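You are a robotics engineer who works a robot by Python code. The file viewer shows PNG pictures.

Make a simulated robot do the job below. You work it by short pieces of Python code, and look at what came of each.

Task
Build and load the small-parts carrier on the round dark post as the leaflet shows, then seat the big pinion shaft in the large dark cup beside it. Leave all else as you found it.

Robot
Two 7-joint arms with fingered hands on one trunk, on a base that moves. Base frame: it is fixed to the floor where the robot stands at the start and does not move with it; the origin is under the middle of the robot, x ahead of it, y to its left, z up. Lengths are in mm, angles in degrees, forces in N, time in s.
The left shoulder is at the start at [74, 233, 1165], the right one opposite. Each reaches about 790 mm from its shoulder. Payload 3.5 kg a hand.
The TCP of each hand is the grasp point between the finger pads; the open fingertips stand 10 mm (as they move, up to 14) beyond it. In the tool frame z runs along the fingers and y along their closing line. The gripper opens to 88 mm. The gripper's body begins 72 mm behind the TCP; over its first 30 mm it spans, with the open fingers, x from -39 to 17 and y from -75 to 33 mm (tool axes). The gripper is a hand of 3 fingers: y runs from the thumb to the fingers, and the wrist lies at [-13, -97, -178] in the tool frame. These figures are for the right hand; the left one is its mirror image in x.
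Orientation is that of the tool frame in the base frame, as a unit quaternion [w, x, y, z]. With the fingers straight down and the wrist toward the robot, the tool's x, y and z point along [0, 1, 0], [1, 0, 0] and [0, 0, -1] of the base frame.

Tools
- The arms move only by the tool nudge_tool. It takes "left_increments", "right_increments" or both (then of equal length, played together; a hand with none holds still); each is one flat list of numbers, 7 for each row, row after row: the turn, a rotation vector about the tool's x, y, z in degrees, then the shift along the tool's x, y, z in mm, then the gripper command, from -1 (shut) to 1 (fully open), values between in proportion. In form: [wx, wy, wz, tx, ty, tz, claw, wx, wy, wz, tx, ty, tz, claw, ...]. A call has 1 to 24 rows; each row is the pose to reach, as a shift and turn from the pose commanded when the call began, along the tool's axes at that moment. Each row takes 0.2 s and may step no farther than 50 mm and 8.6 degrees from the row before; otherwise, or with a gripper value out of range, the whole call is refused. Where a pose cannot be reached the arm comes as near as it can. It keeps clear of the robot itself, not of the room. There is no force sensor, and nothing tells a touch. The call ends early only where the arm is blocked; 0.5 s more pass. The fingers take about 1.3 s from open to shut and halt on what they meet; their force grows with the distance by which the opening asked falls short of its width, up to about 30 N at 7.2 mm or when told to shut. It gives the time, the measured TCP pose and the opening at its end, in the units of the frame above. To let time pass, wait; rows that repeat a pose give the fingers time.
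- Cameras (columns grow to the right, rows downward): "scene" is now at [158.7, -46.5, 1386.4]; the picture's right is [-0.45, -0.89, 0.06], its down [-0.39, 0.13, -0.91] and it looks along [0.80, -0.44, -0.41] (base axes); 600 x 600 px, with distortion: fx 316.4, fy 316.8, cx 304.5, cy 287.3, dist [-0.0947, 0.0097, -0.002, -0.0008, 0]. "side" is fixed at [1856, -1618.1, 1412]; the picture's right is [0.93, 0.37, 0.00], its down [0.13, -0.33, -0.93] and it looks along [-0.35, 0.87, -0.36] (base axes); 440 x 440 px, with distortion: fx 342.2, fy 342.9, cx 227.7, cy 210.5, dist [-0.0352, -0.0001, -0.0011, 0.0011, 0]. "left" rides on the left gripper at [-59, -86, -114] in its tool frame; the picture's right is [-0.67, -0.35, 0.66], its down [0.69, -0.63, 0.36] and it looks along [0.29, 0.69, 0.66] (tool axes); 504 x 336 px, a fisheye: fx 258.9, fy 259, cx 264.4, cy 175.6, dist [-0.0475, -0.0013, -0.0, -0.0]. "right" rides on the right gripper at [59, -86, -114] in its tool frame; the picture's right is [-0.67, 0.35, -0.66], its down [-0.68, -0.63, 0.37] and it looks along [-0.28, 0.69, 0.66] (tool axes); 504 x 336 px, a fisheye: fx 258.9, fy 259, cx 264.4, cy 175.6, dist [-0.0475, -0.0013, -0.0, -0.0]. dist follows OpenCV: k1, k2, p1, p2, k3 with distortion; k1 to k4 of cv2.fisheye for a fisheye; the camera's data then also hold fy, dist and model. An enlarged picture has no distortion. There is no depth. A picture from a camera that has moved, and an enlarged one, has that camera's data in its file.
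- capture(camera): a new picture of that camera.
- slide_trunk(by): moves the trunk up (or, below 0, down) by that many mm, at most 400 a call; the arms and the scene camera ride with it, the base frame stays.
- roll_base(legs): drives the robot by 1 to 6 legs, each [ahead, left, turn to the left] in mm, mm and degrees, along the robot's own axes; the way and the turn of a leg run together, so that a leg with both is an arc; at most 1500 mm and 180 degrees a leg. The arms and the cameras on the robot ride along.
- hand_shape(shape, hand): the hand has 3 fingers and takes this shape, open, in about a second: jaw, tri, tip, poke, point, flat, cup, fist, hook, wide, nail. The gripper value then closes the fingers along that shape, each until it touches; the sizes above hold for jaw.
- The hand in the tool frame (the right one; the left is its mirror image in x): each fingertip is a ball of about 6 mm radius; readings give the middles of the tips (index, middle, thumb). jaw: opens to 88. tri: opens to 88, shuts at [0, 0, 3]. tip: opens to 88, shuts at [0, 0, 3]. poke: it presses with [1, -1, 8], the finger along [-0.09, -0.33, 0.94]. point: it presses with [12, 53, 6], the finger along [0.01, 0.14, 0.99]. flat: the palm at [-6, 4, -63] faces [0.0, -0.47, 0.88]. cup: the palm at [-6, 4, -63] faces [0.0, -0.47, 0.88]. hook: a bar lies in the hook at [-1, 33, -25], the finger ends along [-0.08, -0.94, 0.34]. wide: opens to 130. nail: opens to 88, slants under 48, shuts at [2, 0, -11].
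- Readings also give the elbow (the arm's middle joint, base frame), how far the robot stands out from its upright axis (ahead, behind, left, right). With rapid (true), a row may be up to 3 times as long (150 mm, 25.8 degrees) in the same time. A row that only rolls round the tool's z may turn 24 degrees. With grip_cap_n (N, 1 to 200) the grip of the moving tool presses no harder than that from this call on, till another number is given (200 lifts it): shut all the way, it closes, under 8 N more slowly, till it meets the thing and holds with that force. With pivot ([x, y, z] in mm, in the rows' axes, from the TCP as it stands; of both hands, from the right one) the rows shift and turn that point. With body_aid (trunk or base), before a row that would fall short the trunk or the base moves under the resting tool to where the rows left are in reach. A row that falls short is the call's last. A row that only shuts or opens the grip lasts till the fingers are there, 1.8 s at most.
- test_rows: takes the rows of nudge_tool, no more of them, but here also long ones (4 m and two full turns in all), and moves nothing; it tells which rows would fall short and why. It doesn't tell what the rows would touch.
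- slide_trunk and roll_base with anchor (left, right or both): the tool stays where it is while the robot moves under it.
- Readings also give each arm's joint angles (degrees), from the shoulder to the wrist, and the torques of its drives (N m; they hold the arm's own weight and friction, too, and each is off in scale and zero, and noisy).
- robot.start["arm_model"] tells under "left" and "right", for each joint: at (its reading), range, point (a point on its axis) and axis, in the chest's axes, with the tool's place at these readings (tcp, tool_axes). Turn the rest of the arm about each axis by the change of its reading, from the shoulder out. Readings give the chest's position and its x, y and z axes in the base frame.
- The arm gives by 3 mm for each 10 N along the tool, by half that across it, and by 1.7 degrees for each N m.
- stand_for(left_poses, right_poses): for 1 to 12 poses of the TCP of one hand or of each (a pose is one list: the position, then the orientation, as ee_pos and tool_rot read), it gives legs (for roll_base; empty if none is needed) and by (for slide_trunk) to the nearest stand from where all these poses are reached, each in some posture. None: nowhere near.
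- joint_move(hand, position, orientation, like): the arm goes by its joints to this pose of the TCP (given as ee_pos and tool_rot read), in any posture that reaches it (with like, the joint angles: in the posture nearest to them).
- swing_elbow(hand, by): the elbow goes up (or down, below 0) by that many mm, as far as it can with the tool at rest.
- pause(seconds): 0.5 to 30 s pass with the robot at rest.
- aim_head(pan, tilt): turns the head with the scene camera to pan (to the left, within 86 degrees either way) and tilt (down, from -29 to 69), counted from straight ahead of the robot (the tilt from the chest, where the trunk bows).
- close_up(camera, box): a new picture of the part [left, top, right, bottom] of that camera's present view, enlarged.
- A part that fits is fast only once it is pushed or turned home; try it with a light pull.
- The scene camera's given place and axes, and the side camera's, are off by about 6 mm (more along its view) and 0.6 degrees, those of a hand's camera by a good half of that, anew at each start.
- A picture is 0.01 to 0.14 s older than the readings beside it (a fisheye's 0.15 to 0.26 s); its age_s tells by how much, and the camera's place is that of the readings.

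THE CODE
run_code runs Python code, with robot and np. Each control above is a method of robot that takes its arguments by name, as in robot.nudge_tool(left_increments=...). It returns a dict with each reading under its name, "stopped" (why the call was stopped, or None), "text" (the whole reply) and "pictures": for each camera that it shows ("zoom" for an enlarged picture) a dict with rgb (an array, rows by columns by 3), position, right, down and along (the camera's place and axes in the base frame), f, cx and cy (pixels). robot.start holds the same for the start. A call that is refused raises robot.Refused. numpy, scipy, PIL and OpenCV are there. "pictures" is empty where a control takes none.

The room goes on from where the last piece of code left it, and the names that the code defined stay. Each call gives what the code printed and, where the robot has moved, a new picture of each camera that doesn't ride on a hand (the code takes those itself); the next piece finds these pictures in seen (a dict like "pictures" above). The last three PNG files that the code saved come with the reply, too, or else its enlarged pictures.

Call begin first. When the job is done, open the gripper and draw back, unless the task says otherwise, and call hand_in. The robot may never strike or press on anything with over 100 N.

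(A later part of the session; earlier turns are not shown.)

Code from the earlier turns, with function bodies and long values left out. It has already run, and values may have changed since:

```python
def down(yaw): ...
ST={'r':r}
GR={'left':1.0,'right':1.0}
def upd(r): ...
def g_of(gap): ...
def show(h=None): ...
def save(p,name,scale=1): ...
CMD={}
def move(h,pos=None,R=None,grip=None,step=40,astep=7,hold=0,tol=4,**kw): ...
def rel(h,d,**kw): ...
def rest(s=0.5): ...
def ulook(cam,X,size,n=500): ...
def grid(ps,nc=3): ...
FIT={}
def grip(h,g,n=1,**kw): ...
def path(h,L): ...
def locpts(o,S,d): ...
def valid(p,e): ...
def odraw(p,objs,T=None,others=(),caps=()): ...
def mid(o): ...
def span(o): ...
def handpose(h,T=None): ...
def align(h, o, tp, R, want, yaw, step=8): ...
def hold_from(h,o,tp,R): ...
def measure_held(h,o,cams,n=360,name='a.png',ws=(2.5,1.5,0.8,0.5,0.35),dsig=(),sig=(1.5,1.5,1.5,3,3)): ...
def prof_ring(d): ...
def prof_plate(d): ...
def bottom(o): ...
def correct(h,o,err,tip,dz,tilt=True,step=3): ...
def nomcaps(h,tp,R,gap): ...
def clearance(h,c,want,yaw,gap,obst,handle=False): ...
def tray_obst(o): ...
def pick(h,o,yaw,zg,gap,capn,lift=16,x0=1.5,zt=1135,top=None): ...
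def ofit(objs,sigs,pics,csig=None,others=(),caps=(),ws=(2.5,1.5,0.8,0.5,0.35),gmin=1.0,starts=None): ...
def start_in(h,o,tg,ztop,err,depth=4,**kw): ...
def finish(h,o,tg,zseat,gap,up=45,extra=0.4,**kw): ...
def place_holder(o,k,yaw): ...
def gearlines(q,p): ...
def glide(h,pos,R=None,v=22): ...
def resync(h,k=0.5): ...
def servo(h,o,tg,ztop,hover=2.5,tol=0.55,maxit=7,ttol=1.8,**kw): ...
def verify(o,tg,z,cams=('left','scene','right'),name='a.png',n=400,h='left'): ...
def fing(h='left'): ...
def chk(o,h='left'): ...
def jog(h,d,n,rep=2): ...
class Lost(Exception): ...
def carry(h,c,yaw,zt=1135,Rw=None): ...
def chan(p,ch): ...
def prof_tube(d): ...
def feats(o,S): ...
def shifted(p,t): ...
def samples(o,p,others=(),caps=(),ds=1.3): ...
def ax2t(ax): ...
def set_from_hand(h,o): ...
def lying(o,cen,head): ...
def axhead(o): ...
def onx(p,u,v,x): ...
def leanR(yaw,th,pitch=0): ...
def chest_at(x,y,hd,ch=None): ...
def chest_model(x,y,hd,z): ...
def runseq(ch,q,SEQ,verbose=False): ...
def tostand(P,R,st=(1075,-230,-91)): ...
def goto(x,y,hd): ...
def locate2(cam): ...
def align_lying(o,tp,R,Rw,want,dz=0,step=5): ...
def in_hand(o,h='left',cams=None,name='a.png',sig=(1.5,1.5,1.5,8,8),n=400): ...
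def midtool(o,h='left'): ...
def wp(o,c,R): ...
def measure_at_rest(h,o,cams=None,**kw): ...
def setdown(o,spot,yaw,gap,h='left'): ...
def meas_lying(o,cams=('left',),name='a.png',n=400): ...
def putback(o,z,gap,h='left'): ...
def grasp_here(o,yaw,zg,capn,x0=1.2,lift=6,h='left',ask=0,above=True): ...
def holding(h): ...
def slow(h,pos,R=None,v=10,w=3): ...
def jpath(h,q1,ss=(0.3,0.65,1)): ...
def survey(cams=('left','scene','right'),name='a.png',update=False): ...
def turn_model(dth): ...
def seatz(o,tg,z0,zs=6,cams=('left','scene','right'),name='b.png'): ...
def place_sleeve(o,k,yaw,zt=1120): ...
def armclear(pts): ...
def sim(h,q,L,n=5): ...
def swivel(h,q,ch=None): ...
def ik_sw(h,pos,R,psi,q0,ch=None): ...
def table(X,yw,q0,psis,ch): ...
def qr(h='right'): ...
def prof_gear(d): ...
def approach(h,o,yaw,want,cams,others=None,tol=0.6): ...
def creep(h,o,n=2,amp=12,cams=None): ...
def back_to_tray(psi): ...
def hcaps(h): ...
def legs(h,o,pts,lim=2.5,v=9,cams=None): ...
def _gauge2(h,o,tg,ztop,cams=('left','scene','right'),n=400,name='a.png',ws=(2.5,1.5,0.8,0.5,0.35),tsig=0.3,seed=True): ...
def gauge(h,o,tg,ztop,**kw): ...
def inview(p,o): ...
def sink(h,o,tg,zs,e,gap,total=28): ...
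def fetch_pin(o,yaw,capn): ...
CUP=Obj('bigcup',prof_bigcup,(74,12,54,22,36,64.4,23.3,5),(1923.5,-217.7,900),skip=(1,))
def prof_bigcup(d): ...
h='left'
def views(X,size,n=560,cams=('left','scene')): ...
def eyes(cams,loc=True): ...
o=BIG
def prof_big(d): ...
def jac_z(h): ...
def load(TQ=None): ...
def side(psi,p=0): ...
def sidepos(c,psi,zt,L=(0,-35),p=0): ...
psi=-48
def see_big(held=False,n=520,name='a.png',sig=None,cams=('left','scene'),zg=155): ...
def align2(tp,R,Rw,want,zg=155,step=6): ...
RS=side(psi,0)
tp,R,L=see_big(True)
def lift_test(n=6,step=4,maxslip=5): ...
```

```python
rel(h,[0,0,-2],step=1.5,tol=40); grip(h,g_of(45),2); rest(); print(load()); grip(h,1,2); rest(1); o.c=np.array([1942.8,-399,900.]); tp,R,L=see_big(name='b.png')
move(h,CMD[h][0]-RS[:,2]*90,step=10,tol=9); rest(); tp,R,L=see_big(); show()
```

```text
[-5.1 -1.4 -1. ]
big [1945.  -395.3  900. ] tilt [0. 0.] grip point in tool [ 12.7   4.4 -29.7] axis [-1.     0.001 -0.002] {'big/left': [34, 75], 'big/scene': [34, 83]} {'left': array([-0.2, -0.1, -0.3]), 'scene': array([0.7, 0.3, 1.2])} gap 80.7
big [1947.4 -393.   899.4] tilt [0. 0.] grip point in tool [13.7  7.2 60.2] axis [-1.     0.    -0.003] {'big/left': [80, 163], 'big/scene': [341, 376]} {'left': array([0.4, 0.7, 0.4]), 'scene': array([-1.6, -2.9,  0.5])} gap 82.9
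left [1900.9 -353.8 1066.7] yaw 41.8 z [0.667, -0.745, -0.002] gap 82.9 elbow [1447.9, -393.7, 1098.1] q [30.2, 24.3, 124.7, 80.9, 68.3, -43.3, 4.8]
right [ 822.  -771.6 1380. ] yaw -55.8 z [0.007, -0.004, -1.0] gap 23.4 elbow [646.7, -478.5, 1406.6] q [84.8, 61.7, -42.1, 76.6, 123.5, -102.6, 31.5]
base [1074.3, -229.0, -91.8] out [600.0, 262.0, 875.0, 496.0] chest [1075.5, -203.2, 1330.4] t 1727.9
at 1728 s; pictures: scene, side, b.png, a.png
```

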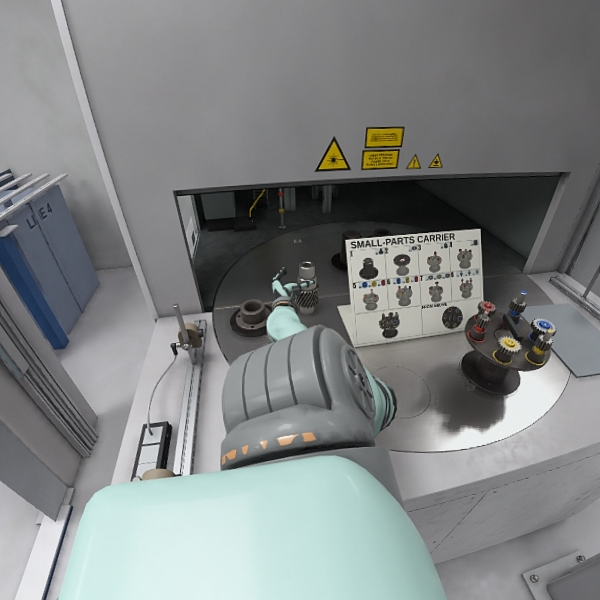

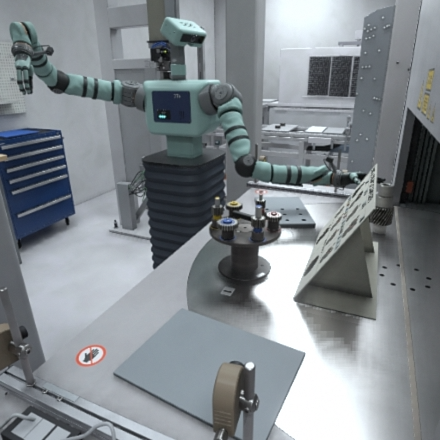

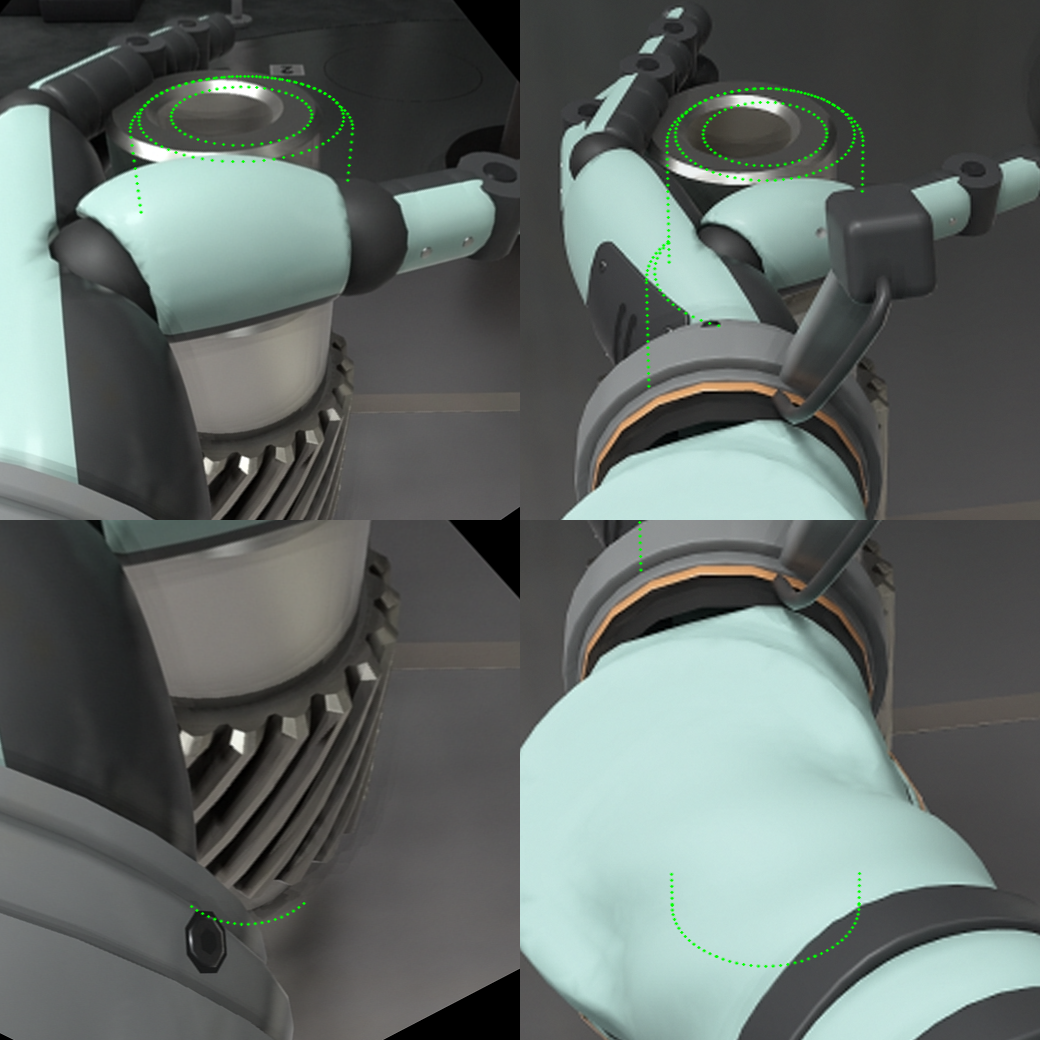

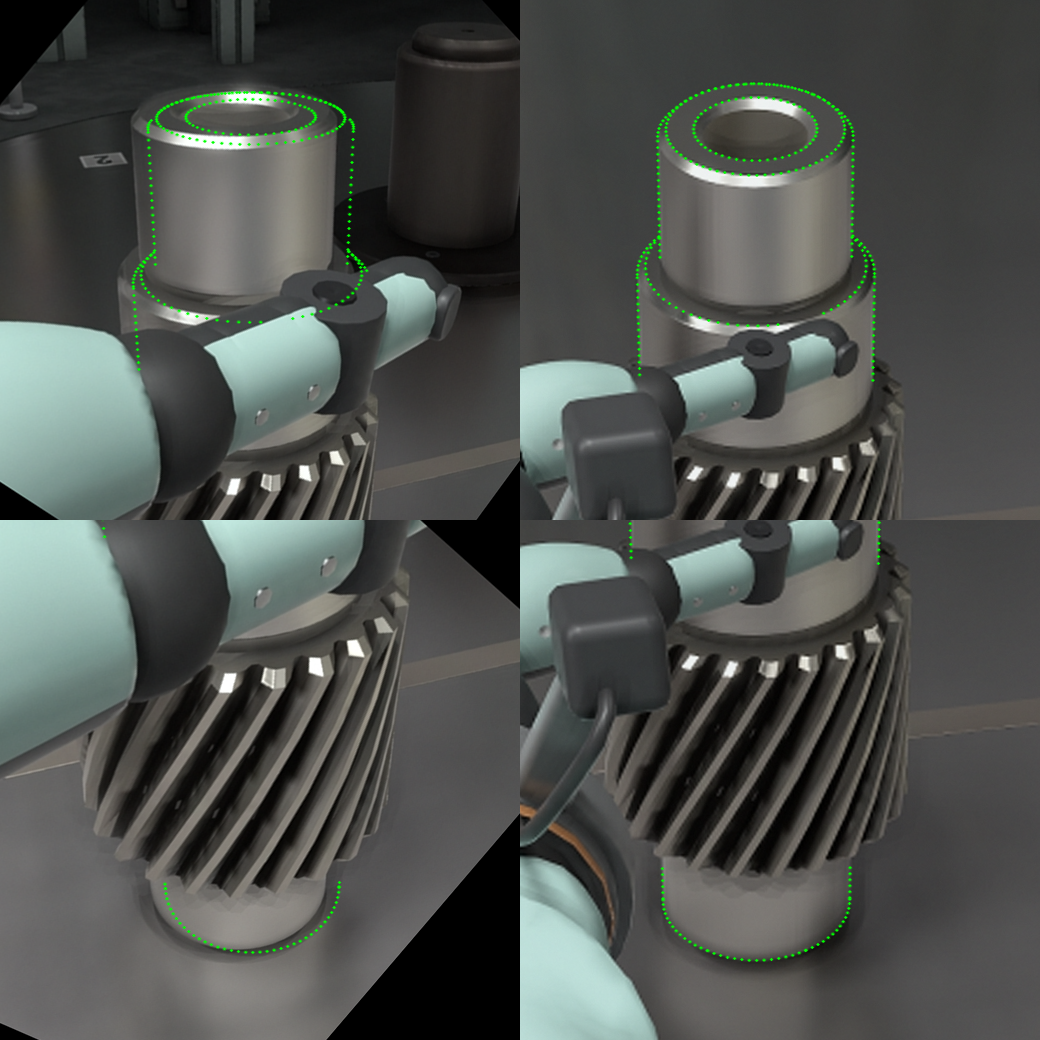

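```python
move(h,[1850,-310,1130],side(psi,10),step=15,tol=12); move(h,[1830,-320,1160],side(psi,30),step=20,astep=5,tol=12); move(h,[1830,-330,1190],side(psi,60),step=20,astep=5,tol=12)
move(h,[1900,-370,1170],down(-20),step=20,astep=5,tol=12); show()
if ST['r']['left_elbow'][2]<1290: upd(robot.swing_elbow(hand='left',by=min(100,1320-ST['r']['left_elbow'][2])))
move(h,[1935,-385,1125],down(-25),step=15,tol=12); rest(); show()
o.c=np.array([1950,-389,900.]); tp,R,L=see_big(zg=148); tp,R,L=see_big(zg=148)
```

```text
left [1898.8 -370.6 1170.4] yaw -20.2 z [-0.003, -0.002, -1.0] gap 82.9 elbow [1565.3, -384.6, 1216.9] q [34.3, 55.2, 96.0, 74.4, 13.2, -110.7, 3.7]
right [ 822.4 -771.7 1380. ] yaw -55.7 z [0.003, -0.003, -1.0] gap 23.4 elbow [646.0, -481.9, 1403.9] q [84.8, 61.8, -42.1, 76.5, 123.5, -102.7, 31.5]
base [1074.3, -229.0, -91.8] out [600.0, 262.0, 893.0, 495.0] chest [1076.2, -203.3, 1330.1] t 1736.6
left [1933.8 -385.2 1125.1] yaw -24.9 z [0.004, 0.0, -1.0] gap 82.9 elbow [1574.6, -406.2, 1291.5] q [53.7, 64.6, 118.5, 57.8, -24.9, -81.0, -27.8]
right [ 822.5 -771.7 1380. ] yaw -55.7 z [0.003, -0.003, -1.0] gap 23.4 elbow [642.9, -478.2, 1403.2] q [84.5, 61.8, -42.1, 76.8, 123.3, -102.4, 31.4]
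base [1074.3, -229.0, -91.8] out [600.0, 262.0, 927.0, 496.0] chest [1077.0, -202.8, 1332.2] t 1740.1
big [1948.  -390.1  899.7] tilt [0. 0.] grip point in tool [ 1.7 15.1 78.3] axis [ 0.001  0.001 -1.   ] {'big/left': [348, 426], 'big/scene': [293, 324]} {'left': array([0.1, 0. , 0.1]), 'scene': array([-0.5, -0.2,  0.6])} gap 82.9
big [1947.9 -390.1  899.7] tilt [0. 0.] grip point in tool [ 1.7 15.1 78.3] axis [ 0.001  0.001 -1.   ] {'big/left': [331, 412], 'big/scene': [286, 323]} {'left': array([0.1, 0. , 0.1]), 'scene': array([-0.5, -0.2,  0.6])} gap 82.9
at 1740 s; pictures: scene, side, a.png
```

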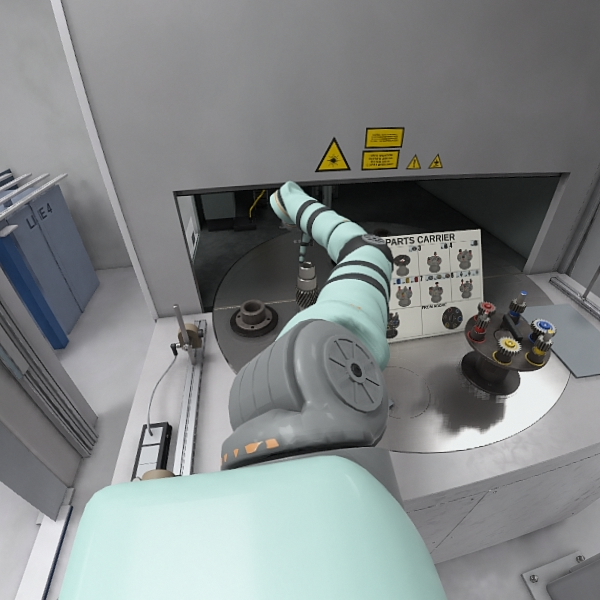

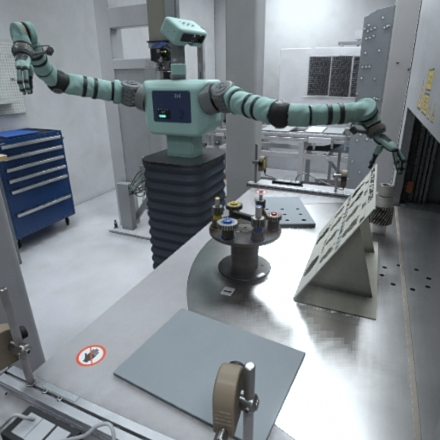

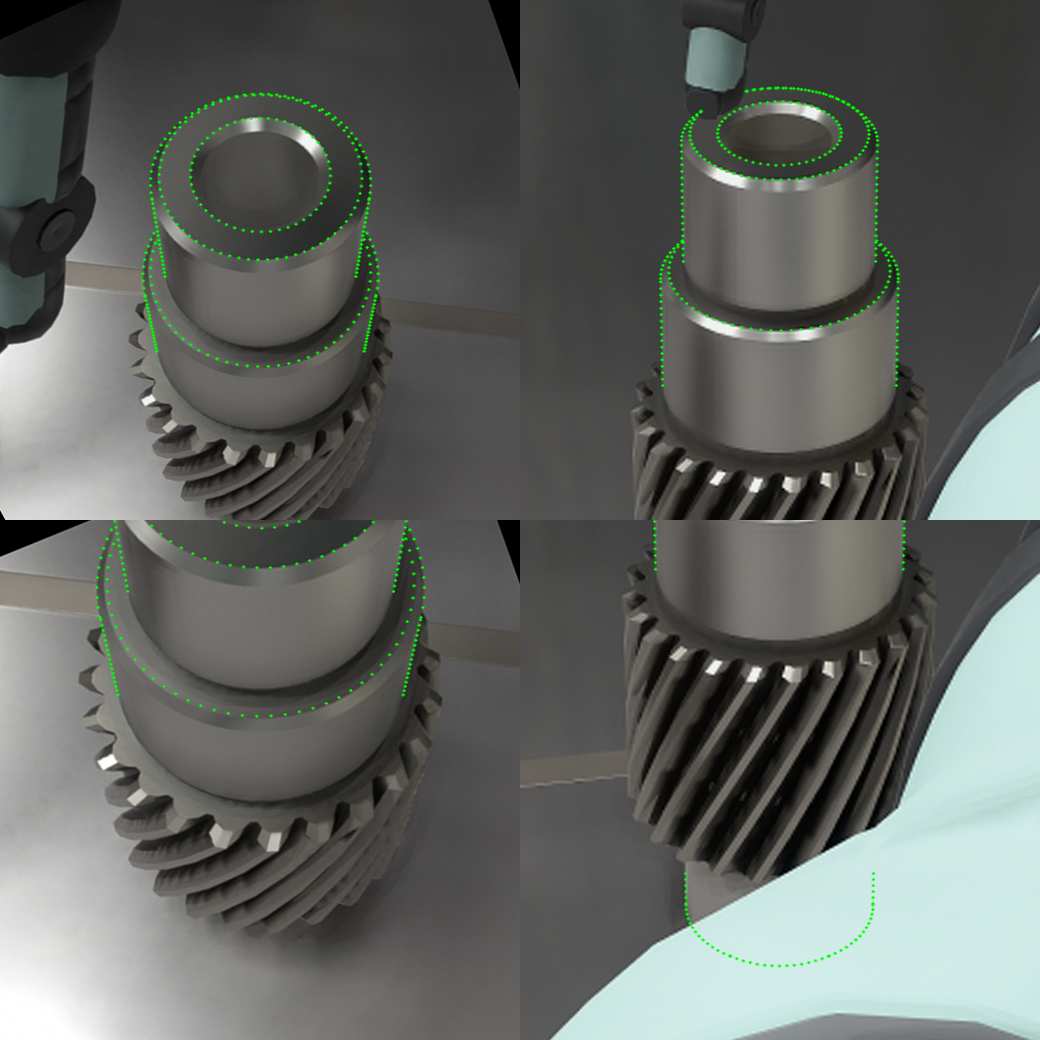

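```python
def see_big(held=False,n=520,name='a.png',sig=None,cams=('left','scene'),zg=148,starts=None,quiet=False):
    eyes(cams)
    if held: set_from_hand(h,o); o.c[2]=max(o.c[2],900)
    else: o.c[2]=900; o.t=np.zeros(2)
    ax=o.R()[:,2]; ps=[ulook(c,o.c+ax*138,125,n) for c in cams]+[ulook(c,o.c+ax*40,125,n) for c in cams]; cp=hcaps(h)
    if held and starts is None: starts=[(0,0,0),(0,0,-2),(0,0,-4),(0,0,-6)]
    T=ofit([o],[sig or ([1.5,1.5,2,2,2] if held else [2,2,0.3,0,0])],ps,{'left':0.4,'scene':0.8,'side':2},caps=cp,ws=(3,2,1.2,0.7,0.4),starts=starts)
    tp,R=handpose(h,T); hold_from(h,o,tp,R); L=R.T@(o.c+o.R()[:,2]*zg-tp)
    if not quiet: print('big',np.round(o.c,1),'tilt',np.round(o.t,1),'pt in tool',np.round(L,1),'fit %.2f'%FIT['frac'],'gap',ST['r'][h+'_finger_gap'])
    if name: save(grid([odraw(p,[o],T,(),cp) for p in ps],len(cams)),name)
    return tp,R,L
def lift_test(n=7,step=4,maxslip=5,zg=148):
    tp,R,L0=see_big(True,name=None,zg=zg,quiet=True); up=0
    for i in range(n):
        rel(h,[0,0,step],step=1,tol=40); up+=step; rest(1); tp,R,L=see_big(True,zg=zg)
        print('   load',load(),'sag %.1f'%(CMD[h][0][2]-ST['r']['left_ee_pos'][2]),'slip',np.round(L-L0,1),ST['r']['left_fingertips'])
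        if o.c[2]>903 or np.linalg.norm(L-L0)>maxslip: break
    return up
align2(tp,R,down(-25),[1.4,0,30],zg=148); rest(); tp,R,L=see_big()
align2(tp,R,down(-25),[1.4,0,3],zg=128,step=4); rest(); tp,R,L=see_big(zg=128); TQ0=np.array(ST['r']['left_joint torques']); print('sag %.1f'%(CMD[h][0][2]-ST['r']['left_ee_pos'][2]))
grip(h,-1,4,grip_cap_n=200); fing(h); rest(1); print(load())
for i in range(2): grip(h,-1,4); fing(h)
up=lift_test(zg=128)
```

```text
big [1947.8 -389.1  900.1] tilt [0. 0.] pt in tool [ 0.3 -0.2 30.2] fit 0.80 gap 82.9
big [1946.9 -389.8  900.1] tilt [0. 0.] pt in tool [ 2.  -0.7  1.5] fit 0.83 gap 82.9
sag 1.0
   gap 41.6 [[-4.7, 29.4, 2.7], [8.7, 29.8, 2.8], [-1.0, -30.7, 2.8]]
[1.5 0.6 0.5]
   gap 41.6 [[-4.7, 29.4, 2.7], [8.7, 29.8, 2.8], [-1.0, -30.7, 2.8]]
   gap 41.6 [[-4.7, 29.4, 2.7], [8.7, 29.8, 2.8], [-1.0, -30.7, 2.8]]
big [1948.  -389.4  899.9] tilt [0.1 0.1] pt in tool [ 2.5 -0.9  1.8] fit 0.83 gap 41.0
   load [ 1.1 -0.7 10.2] sag 4.0 slip [ 0.2 -0.3  0.8] [[-5.0, 29.6, 2.8], [8.7, 29.8, 2.8], [-0.3, -30.9, 2.8]]
big [1947.3 -388.3  899.9] tilt [0.1 0.6] pt in tool [ 3.1 -0.8  2.3] fit 0.83 gap 40.0
   load [ 1.3 -1.8 17.7] sag 6.7 slip [ 0.8 -0.2  1.3] [[-6.4, 29.2, 2.2], [8.7, 29.8, 2.8], [1.9, -30.4, 2.3]]
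big [1947.7 -389.1  901.2] tilt [-0.2  0.8] pt in tool [ 2.6 -1.   4.2] fit 0.83 gap 40.1
   load [ 1.2 -1.7 22.9] sag 9.2 slip [ 0.3 -0.4  3.1] [[-6.4, 29.2, 2.2], [8.7, 29.8, 2.8], [-1.2, -31.1, 3.4]]
big [1941.1 -389.3  911.9] tilt [-0.7  1.3] pt in tool [ 3.7 -5.6  9.4] fit 0.60 gap 30.3
   load [ 0.2  1.  10. ] sag -1.7 slip [ 1.4 -5.   8.3] [[-5.1, 21.6, 3.1], [9.2, 23.8, 3.6], [-2.2, -25.7, 3.1]]
at 1760 s; pictures: scene, side, a.png
```

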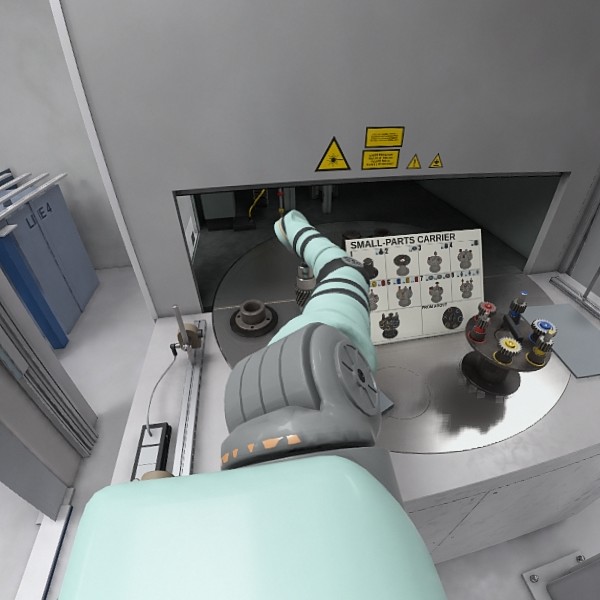

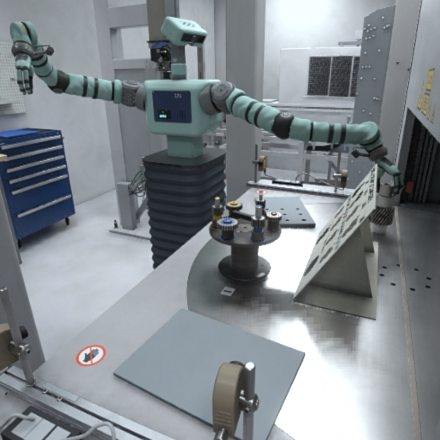

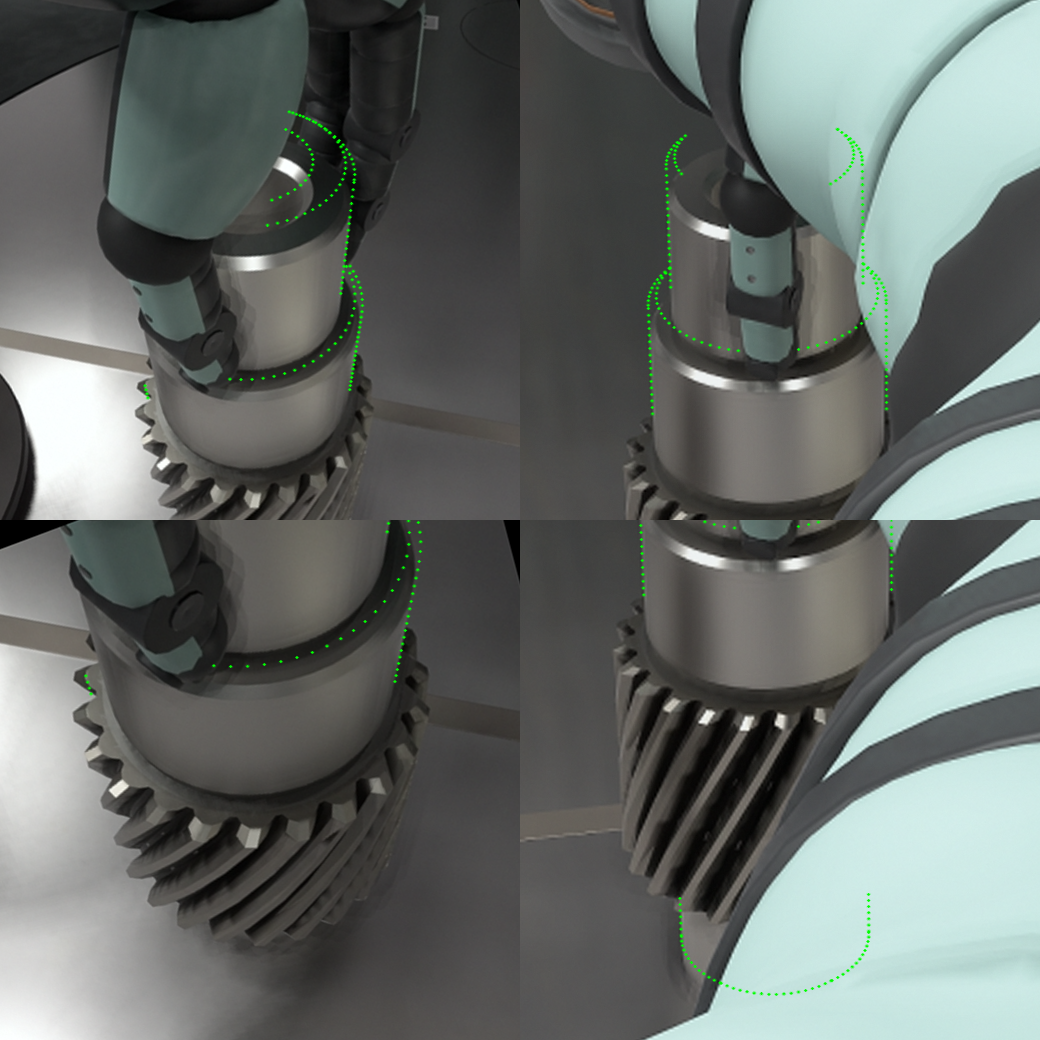

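```python
_see=see_big
def see_big(held=False,**kw):
    if held and 'starts' not in kw:
        eyes(['left']); set_from_hand(h,o); dz=max(o.c[2]-900,0); kw['starts']=[(0,0,-s) for s in sorted({0,round(dz/3,1),round(2*dz/3,1),round(dz,1)})]
    return _see(held,**kw)
def letgo(gap=75,up=50):
    sag=CMD[h][0][2]-ST['r']['left_ee_pos'][2]; rel(h,[0,0,-max(0,sag-1)],step=1.5,tol=40); rest(); grip(h,g_of(gap),3); rest(); rel(h,[0,0,up],step=8,tol=12); rest()
    o.c[2]=900; o.t=np.zeros(2); return see_big()
def trial(shape,cap,ask=None,zg=147,x0=1.5,n=6):
    global TQ0
    upd(robot.hand_shape(shape=shape,hand='left')); GR[h]=1.0; rest(); tp,R,L=see_big(quiet=True)
    align2(tp,R,down(-25),[x0,0,3],zg=zg,step=6); rest(); tp,R,L=see_big(zg=zg); TQ0=np.array(ST['r']['left_joint torques'])
    grip(h,-1 if ask is None else g_of(ask),5,grip_cap_n=cap); rest(1); print('==',shape,cap,ask); fing(h)
    return lift_test(n=n,zg=zg,maxslip=4.5)
o.c=np.array([1947.5,-389,900.]); letgo()
trial('jaw',90)
if o.c[2]<903: letgo()
```

```text
big [1948.1 -390.1  899.8] tilt [0. 0.] pt in tool [ 2.  2. 48.] fit 0.79 gap 74.6
big [1948.  -389.4  900.3] tilt [0. 0.] pt in tool [ 1.2 -2.   2.8] fit 0.78 gap 87.1
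== jaw 90 None
   gap 31.0 [[-3.9, 22.5, 2.8], [8.8, 22.7, 4.6], [0.2, -28.2, 2.8]]
big [1948.4 -389.4  899.2] tilt [ 0.1 -0. ] pt in tool [ 1.9 -2.6  3.4] fit 0.79 gap 30.0
   load [-0.3 -0.3 10.2] sag 3.2 slip [ 0.2 -0.4  0.8] [[-4.9, 21.3, 3.0], [8.8, 22.7, 4.6], [0.2, -28.2, 2.8]]
big [1948.6 -390.   900.6] tilt [-0.4  0.5] pt in tool [ 3.  -3.1  3.8] fit 0.79 gap 28.9
   load [ 0.8 -0.6 18.8] sag 6.7 slip [ 1.3 -0.9  1.3] [[-4.9, 21.3, 3.0], [9.9, 21.8, 3.6], [1.6, -28.8, 2.7]]
big [1948.8 -390.6  900.1] tilt [-0.3  0.6] pt in tool [ 2.  -3.3  4.6] fit 0.81 gap 28.9
   load [-1.8 -1.8 24.6] sag 9.2 slip [ 0.2 -1.1  2.1] [[-4.9, 21.3, 3.0], [9.9, 21.8, 3.6], [-1.2, -28.5, 2.3]]
big [1948.2 -390.   901.8] tilt [-0.6  0.9] pt in tool [ 2.9 -3.5  9.2] fit 0.78 gap 28.8
   load [ 0.  -2.1 23.3] sag 7.9 slip [ 1.2 -1.3  6.6] [[-2.5, 22.9, 3.1], [9.9, 21.8, 3.6], [-2.2, -28.3, 2.6]]
big [1949.8 -390.2  899.6] tilt [0. 0.] pt in tool [ 1.6  0.9 61.2] fit 0.83 gap 74.8
at 1790 s; pictures: scene, side, a.png
```

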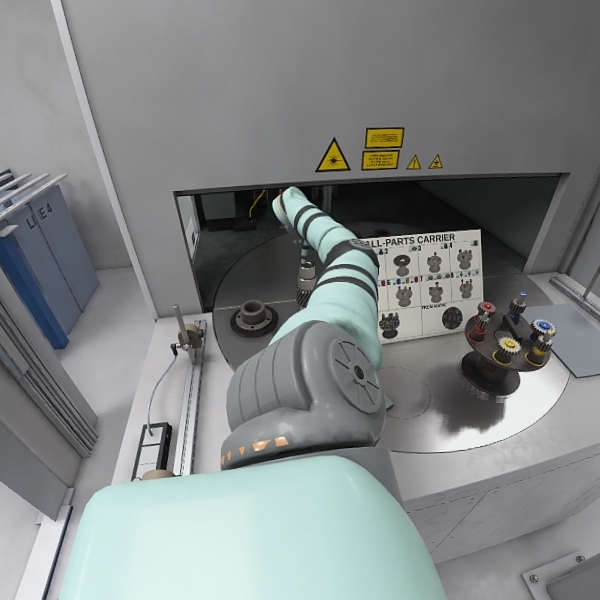

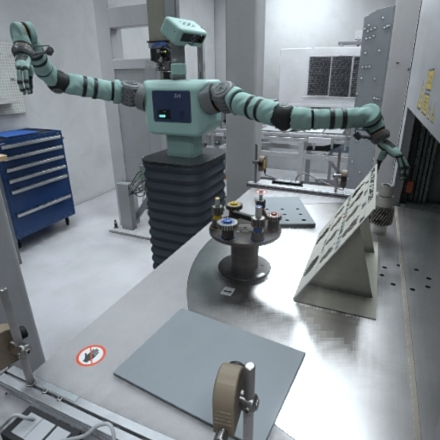

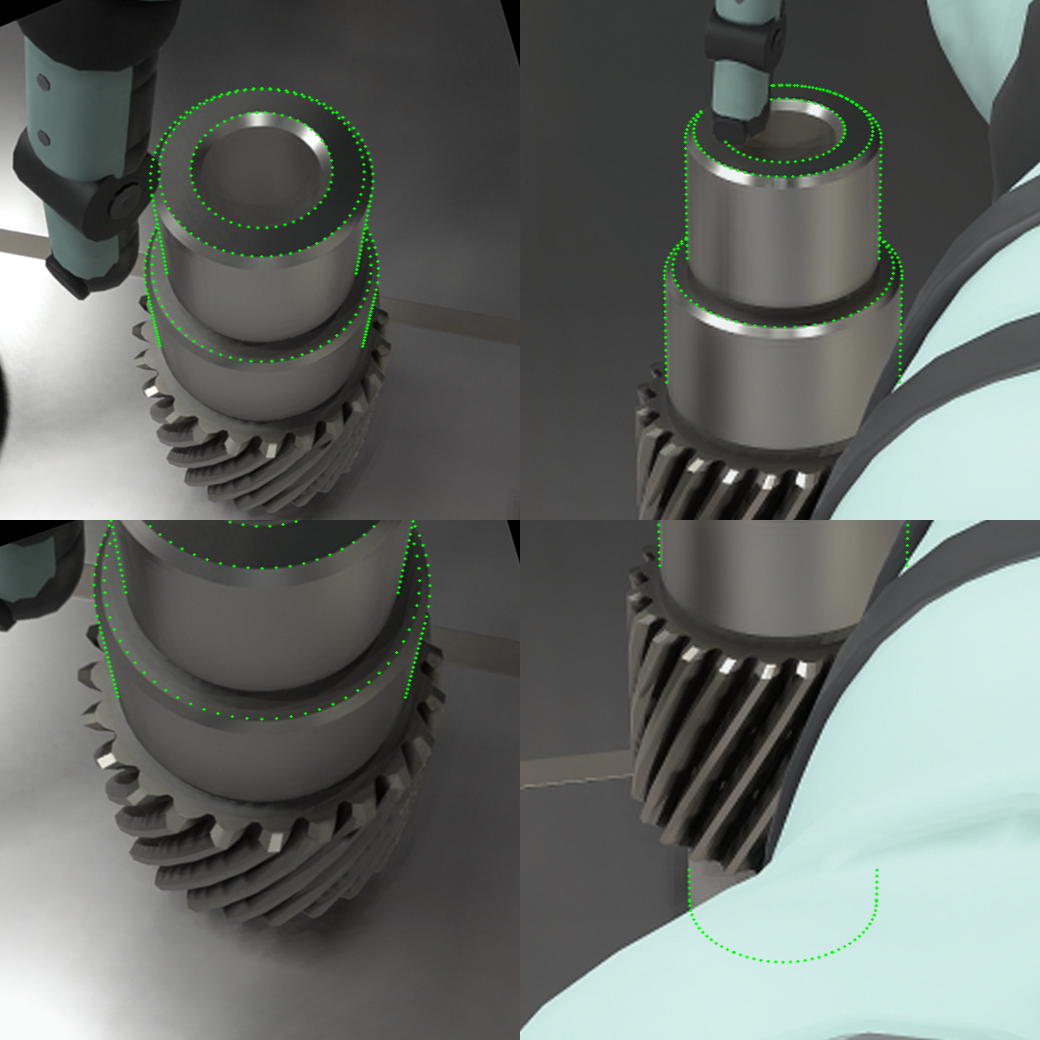

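```python
for shp in ('tri','wide'):
    trial(shp,200,n=5)
    if o.c[2]>=903: break
    letgo(gap=75 if shp!='wide' else 60)
```

```text
big [1948.6 -390.6  899.8] tilt [0. 0.] pt in tool [ 1.4 -2.6  2.8] fit 0.76 gap 79.1
== tri 200 None
   gap 31.6 [[-9.2, 22.3, 3.2], [6.6, 22.7, 3.2], [-0.3, -28.4, 3.1]]
big [1947.9 -390.1  900.6] tilt [0.1 0.1] pt in tool [ 1.8 -2.3  3.4] fit 0.81 gap 30.7
   load [2.9 2.1 5.9] sag 2.3 slip [0.1 0.1 0.5] [[-9.2, 22.3, 3.2], [8.2, 23.8, 3.0], [-0.3, -28.4, 3.1]]
big [1949.4 -390.3  901. ] tilt [-0.1  0.8] pt in tool [ 2.2 -2.4  4.2] fit 0.81 gap 30.2
   load [ 3.2 -0.4 15.5] sag 5.2 slip [0.4 0.1 1.3] [[-9.2, 22.3, 3.2], [8.2, 23.8, 3.0], [-0.1, -28.0, 2.7]]
big [1949.  -390.1  901.4] tilt [-0.2  0.9] pt in tool [ 3.1 -2.   5.7] fit 0.80 gap 29.8
   load [ 2.6 -0.  19.6] sag 8.2 slip [1.3 0.4 2.8] [[-9.4, 21.1, 2.7], [8.1, 23.0, 3.9], [1.3, -27.7, 2.7]]
big [1949.4 -389.1  901.4] tilt [-0.7  1.4] pt in tool [ 4.2 -2.3  8.9] fit 0.82 gap 29.4
   load [ 2.5 -0.6 19.4] sag 8.5 slip [2.5 0.1 6. ] [[-9.4, 21.1, 2.7], [8.4, 24.5, 3.9], [1.4, -26.6, 2.0]]
big [1949.4 -390.2  899.6] tilt [0. 0.] pt in tool [ 1.1 -2.8 60.6] fit 0.82 gap 73.7
big [1949.7 -390.5  899.4] tilt [0. 0.] pt in tool [1.7 0.6 3.2] fit 0.75 gap 129.6
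== wide 200 None
   gap 32.2 [[-5.9, 25.9, 2.1], [10.1, 26.3, 3.0], [-1.9, -24.7, 2.3]]
big [1948.7 -389.8  899.3] tilt [0.1 0.1] pt in tool [1.8 0.6 3.3] fit 0.82 gap 32.1
   load [ 1.7 -0.3  6.8] sag 4.1 slip [ 0.  -0.3  0.5] [[-5.7, 24.9, 2.8], [9.2, 26.1, 2.9], [-1.3, -24.9, 3.1]]
big [1950.4 -389.8  900. ] tilt [ 0.1 -0.1] pt in tool [1.8 0.1 3.9] fit 0.80 gap 30.0
   load [ 0.5 -2.  17.9] sag 6.5 slip [ 0.  -0.8  1.2] [[-7.2, 24.7, 2.4], [7.8, 26.8, 3.1], [-0.7, -24.7, 1.9]]
big [1949.8 -390.3  900.4] tilt [0.2 0.8] pt in tool [2.2 0.3 5.3] fit 0.81 gap 29.9
   load [ 1.  -1.2 22.5] sag 8.1 slip [ 0.4 -0.7  2.5] [[-5.3, 25.6, 3.0], [10.0, 25.6, 2.8], [-0.7, -24.7, 1.9]]
big [1949.3 -389.6  900.1] tilt [-0.1  0.8] pt in tool [3.3 0.1 9.4] fit 0.85 gap 29.9
   load [ 1.8 -1.5 21.7] sag 8.4 slip [ 1.5 -0.8  6.7] [[-5.6, 24.6, 2.8], [9.5, 26.1, 2.9], [-0.7, -24.7, 2.2]]
big [1949.9 -389.7  899.3] tilt [0. 0.] pt in tool [ 3.   1.8 61.1] fit 0.85 gap 83.6
at 1845 s; pictures: scene, side, a.png
```

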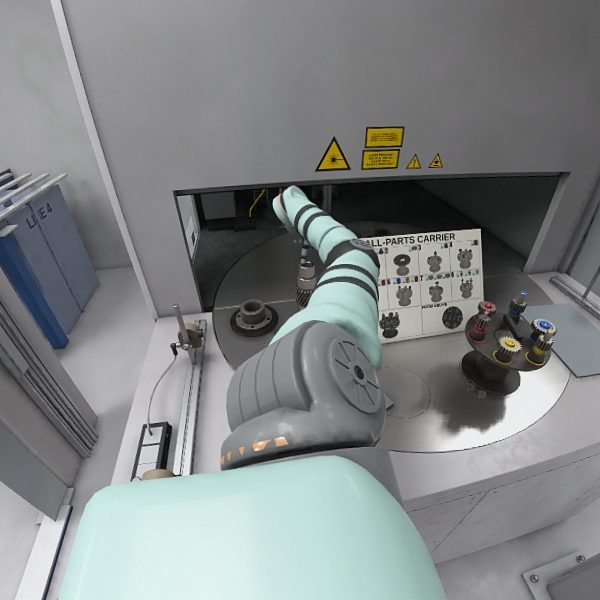

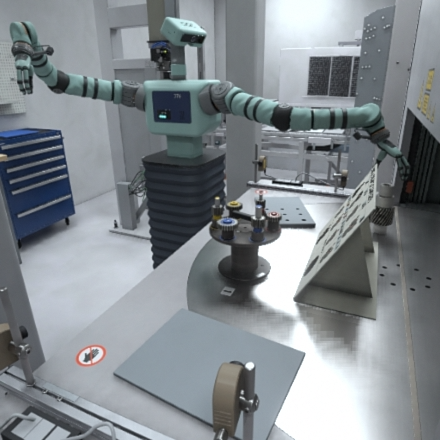

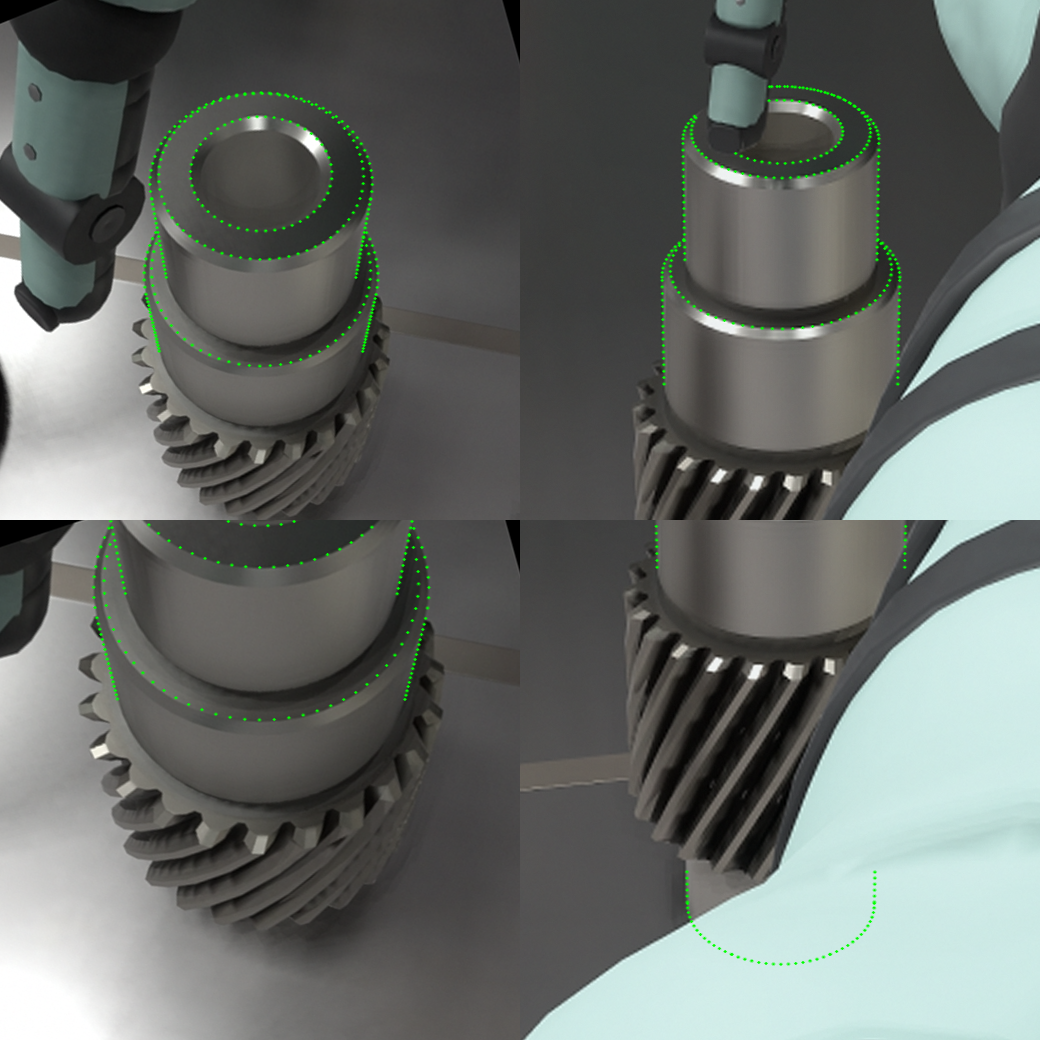

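```python
upd(robot.hand_shape(shape='jaw',hand='left')); GR[h]=1.0
def to_side(psi,p):
    move(h,[1900,-370,1170],down(-20),step=20,tol=12); move(h,[1830,-330,1190],side(psi,60),step=20,astep=5,tol=12); move(h,[1830,-320,1150],side(psi,30),step=20,astep=5,tol=12)
    move(h,sidepos(o.c,psi,1090,(0,75),p),side(psi,p),step=20,astep=5,tol=12); rest()
psi=-48; PP=12; RS=side(psi,PP); to_side(psi,PP); tp,R,L=see_big(); show()
path(h,[(sidepos(o.c,psi,1030,(0,-8),PP),RS),(sidepos(o.c,psi,975,(0,-20),PP),RS),(sidepos(o.c,psi,1045,(0,-20),PP),RS),(sidepos(CUP.c,psi,1045,(0,-20),PP),RS),(sidepos(CUP.c,psi,1000,(0,-20),PP),RS)])
```

```text
big [1950.  -389.8  899.8] tilt [0. 0.] pt in tool [40.6 -1.1 85.9] fit 0.87 gap 79.7
left [1899.9 -333.  1104.9] yaw 42.2 z [0.656, -0.725, -0.209] gap 79.7 elbow [1512.1, -456.1, 1224.9] q [53.3, 46.6, 143.9, 92.6, 40.0, -68.9, -1.5]
right [ 821.2 -772.4 1380.6] yaw -55.8 z [0.003, -0.003, -1.0] gap 23.4 elbow [641.9, -477.9, 1403.6] q [84.6, 61.8, -42.1, 76.7, 123.4, -102.5, 31.5]
base [1074.3, -229.0, -91.8] out [600.0, 262.0, 875.0, 496.0] chest [1077.0, -202.8, 1329.5] t 1855.9
[1955. -396. 1028.] {'clear': 725, 'endclear': 762, 'err': np.float64(0.0), 'q': array([ 41.,  45., 146.,  61.,  50., -43., -23.]), 'elbow': array([1522., -416., 1179.])}
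[1963. -404.  971.] {'clear': 768, 'endclear': 814, 'err': np.float64(0.0), 'q': array([ 29.,  45., 147.,  39.,  72., -34., -45.]), 'elbow': array([1530., -363., 1147.])}
[1963. -404. 1041.] {'clear': 761, 'endclear': 761, 'err': np.float64(0.0), 'q': array([ 42.,  46., 143.,  60.,  48., -41., -22.]), 'elbow': array([1523., -418., 1183.])}
[1937. -232. 1041.] {'clear': 768, 'endclear': 833, 'err': np.float64(0.0), 'q': array([ 24.,  44., 147.,  70.,  52., -62.,   3.]), 'elbow': array([1530., -341., 1136.])}
[1937. -232.  996.] {'clear': 836, 'endclear': 850, 'err': np.float64(0.0), 'q': array([ 18.,  41., 147.,  60.,  60., -55.,  -5.]), 'elbow': array([1521., -316., 1117.])}
at 1858 s; pictures: scene, side, a.png
```

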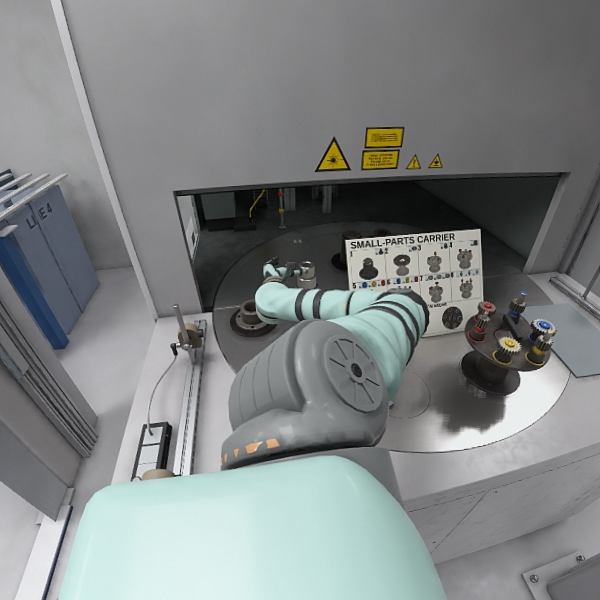

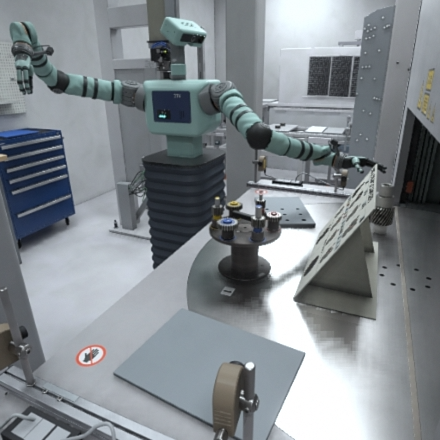

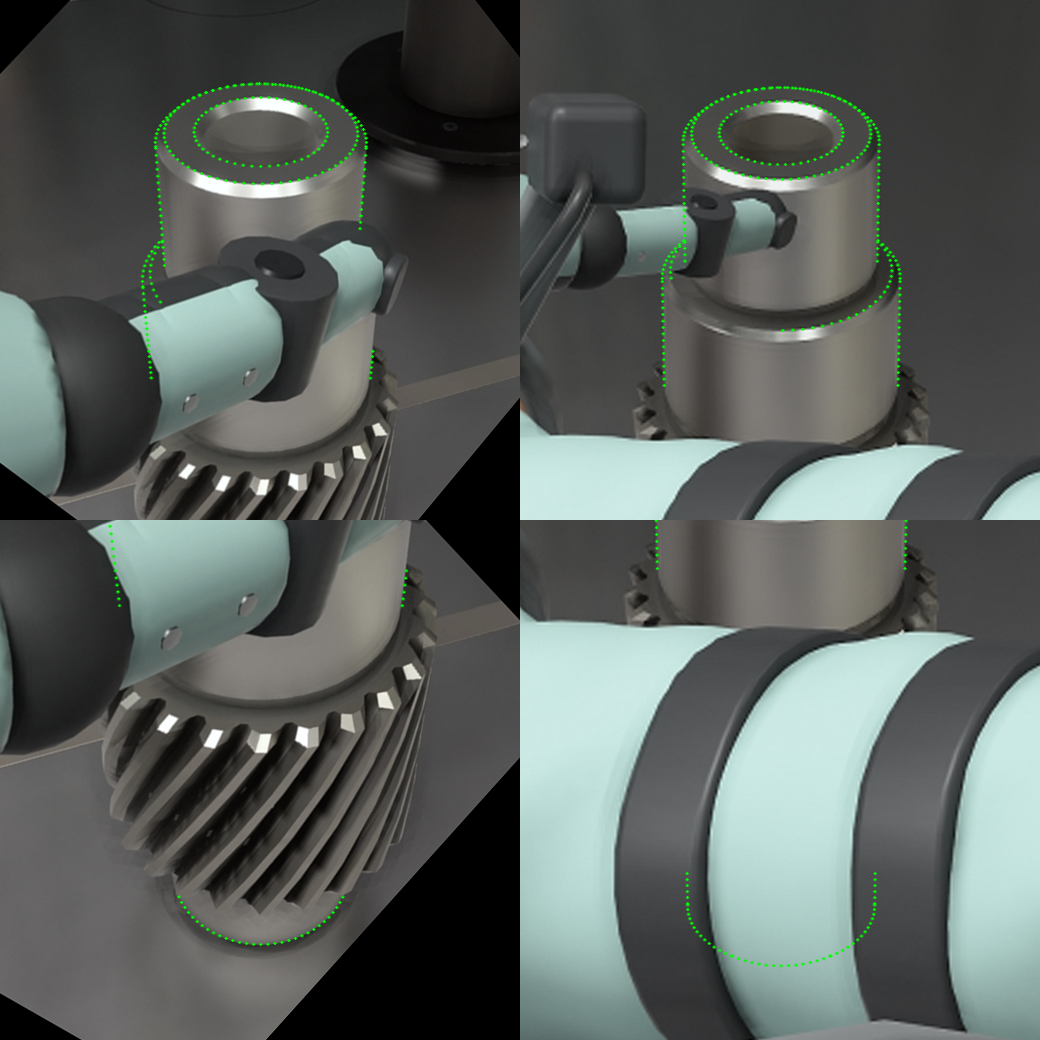

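```python
show()
print(robot.start['text'][:3000])
tp,R,L=see_big(zg=75)
```

```text
left [1899.9 -333.  1104.9] yaw 42.2 z [0.656, -0.725, -0.209] gap 79.7 elbow [1512.1, -456.1, 1224.9] q [53.3, 46.6, 143.9, 92.6, 40.0, -68.9, -1.5]
right [ 821.2 -772.4 1380.6] yaw -55.8 z [0.003, -0.003, -1.0] gap 23.4 elbow [641.9, -477.9, 1403.6] q [84.6, 61.8, -42.1, 76.7, 123.4, -102.5, 31.5]
base [1074.3, -229.0, -91.8] out [600.0, 262.0, 875.0, 496.0] chest [1077.0, -202.8, 1329.5] t 1855.9
t: 0.0
left_ee_pos: [493.1, 98.3, 1133.1]
left_tool_rot: [0.0, 0.707, 0.707, 0.001]
left_finger_gap: 87.4
left_shape: jaw
left_fingertips: [[-4.8, 49.0, 1.7], [9.3, 50.8, 2.6], [-0.1, -50.7, 1.0]]
left_joint angles: [106.0, 59.6, -64.9, 113.3, 111.8, -110.4, 112.7]
left_joint torques: [14.49, 3.82, 3.64, -0.5, -0.44, -0.17, 0.13]
left_elbow: [313.6, 381.9, 1259.5]
right_ee_pos: [437.1, -351.1, 1171.6]
right_tool_rot: [-0.001, 0.707, 0.707, -0.001]
right_finger_gap: 87.7
right_shape: jaw
right_fingertips: [[4.1, 49.2, 1.7], [-8.8, 49.9, 2.8], [1.1, -50.0, 0.9]]
right_joint angles: [21.2, 125.9, 5.5, 114.0, 129.8, -69.9, 52.9]
right_joint torques: [5.73, 7.77, 4.68, -2.4, -0.24, 0.29, 0.08]
right_elbow: [75.2, -478.6, 1322.7]
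trunk travel left (down, up): [-225.0, 230.0]
robot x, y, heading: [-2.1, -2.9, -0.1]
stands out: [557.0, 265.0, 446.0, 560.0]
chest position: [15.7, -0.9, 1147.3]
chest axes: [[0.9898, 0.0001, -0.1424], [0.0, 1.0, 0.0008], [0.1424, -0.0008, 0.9898]]
head pan, tilt: [-27.3, 16.8]
big [1950.1 -389.9  899.8] tilt [0. 0.] pt in tool [112.   -1.1 101.2] fit 0.89 gap 79.7
at 1862 s; pictures: a.png
```

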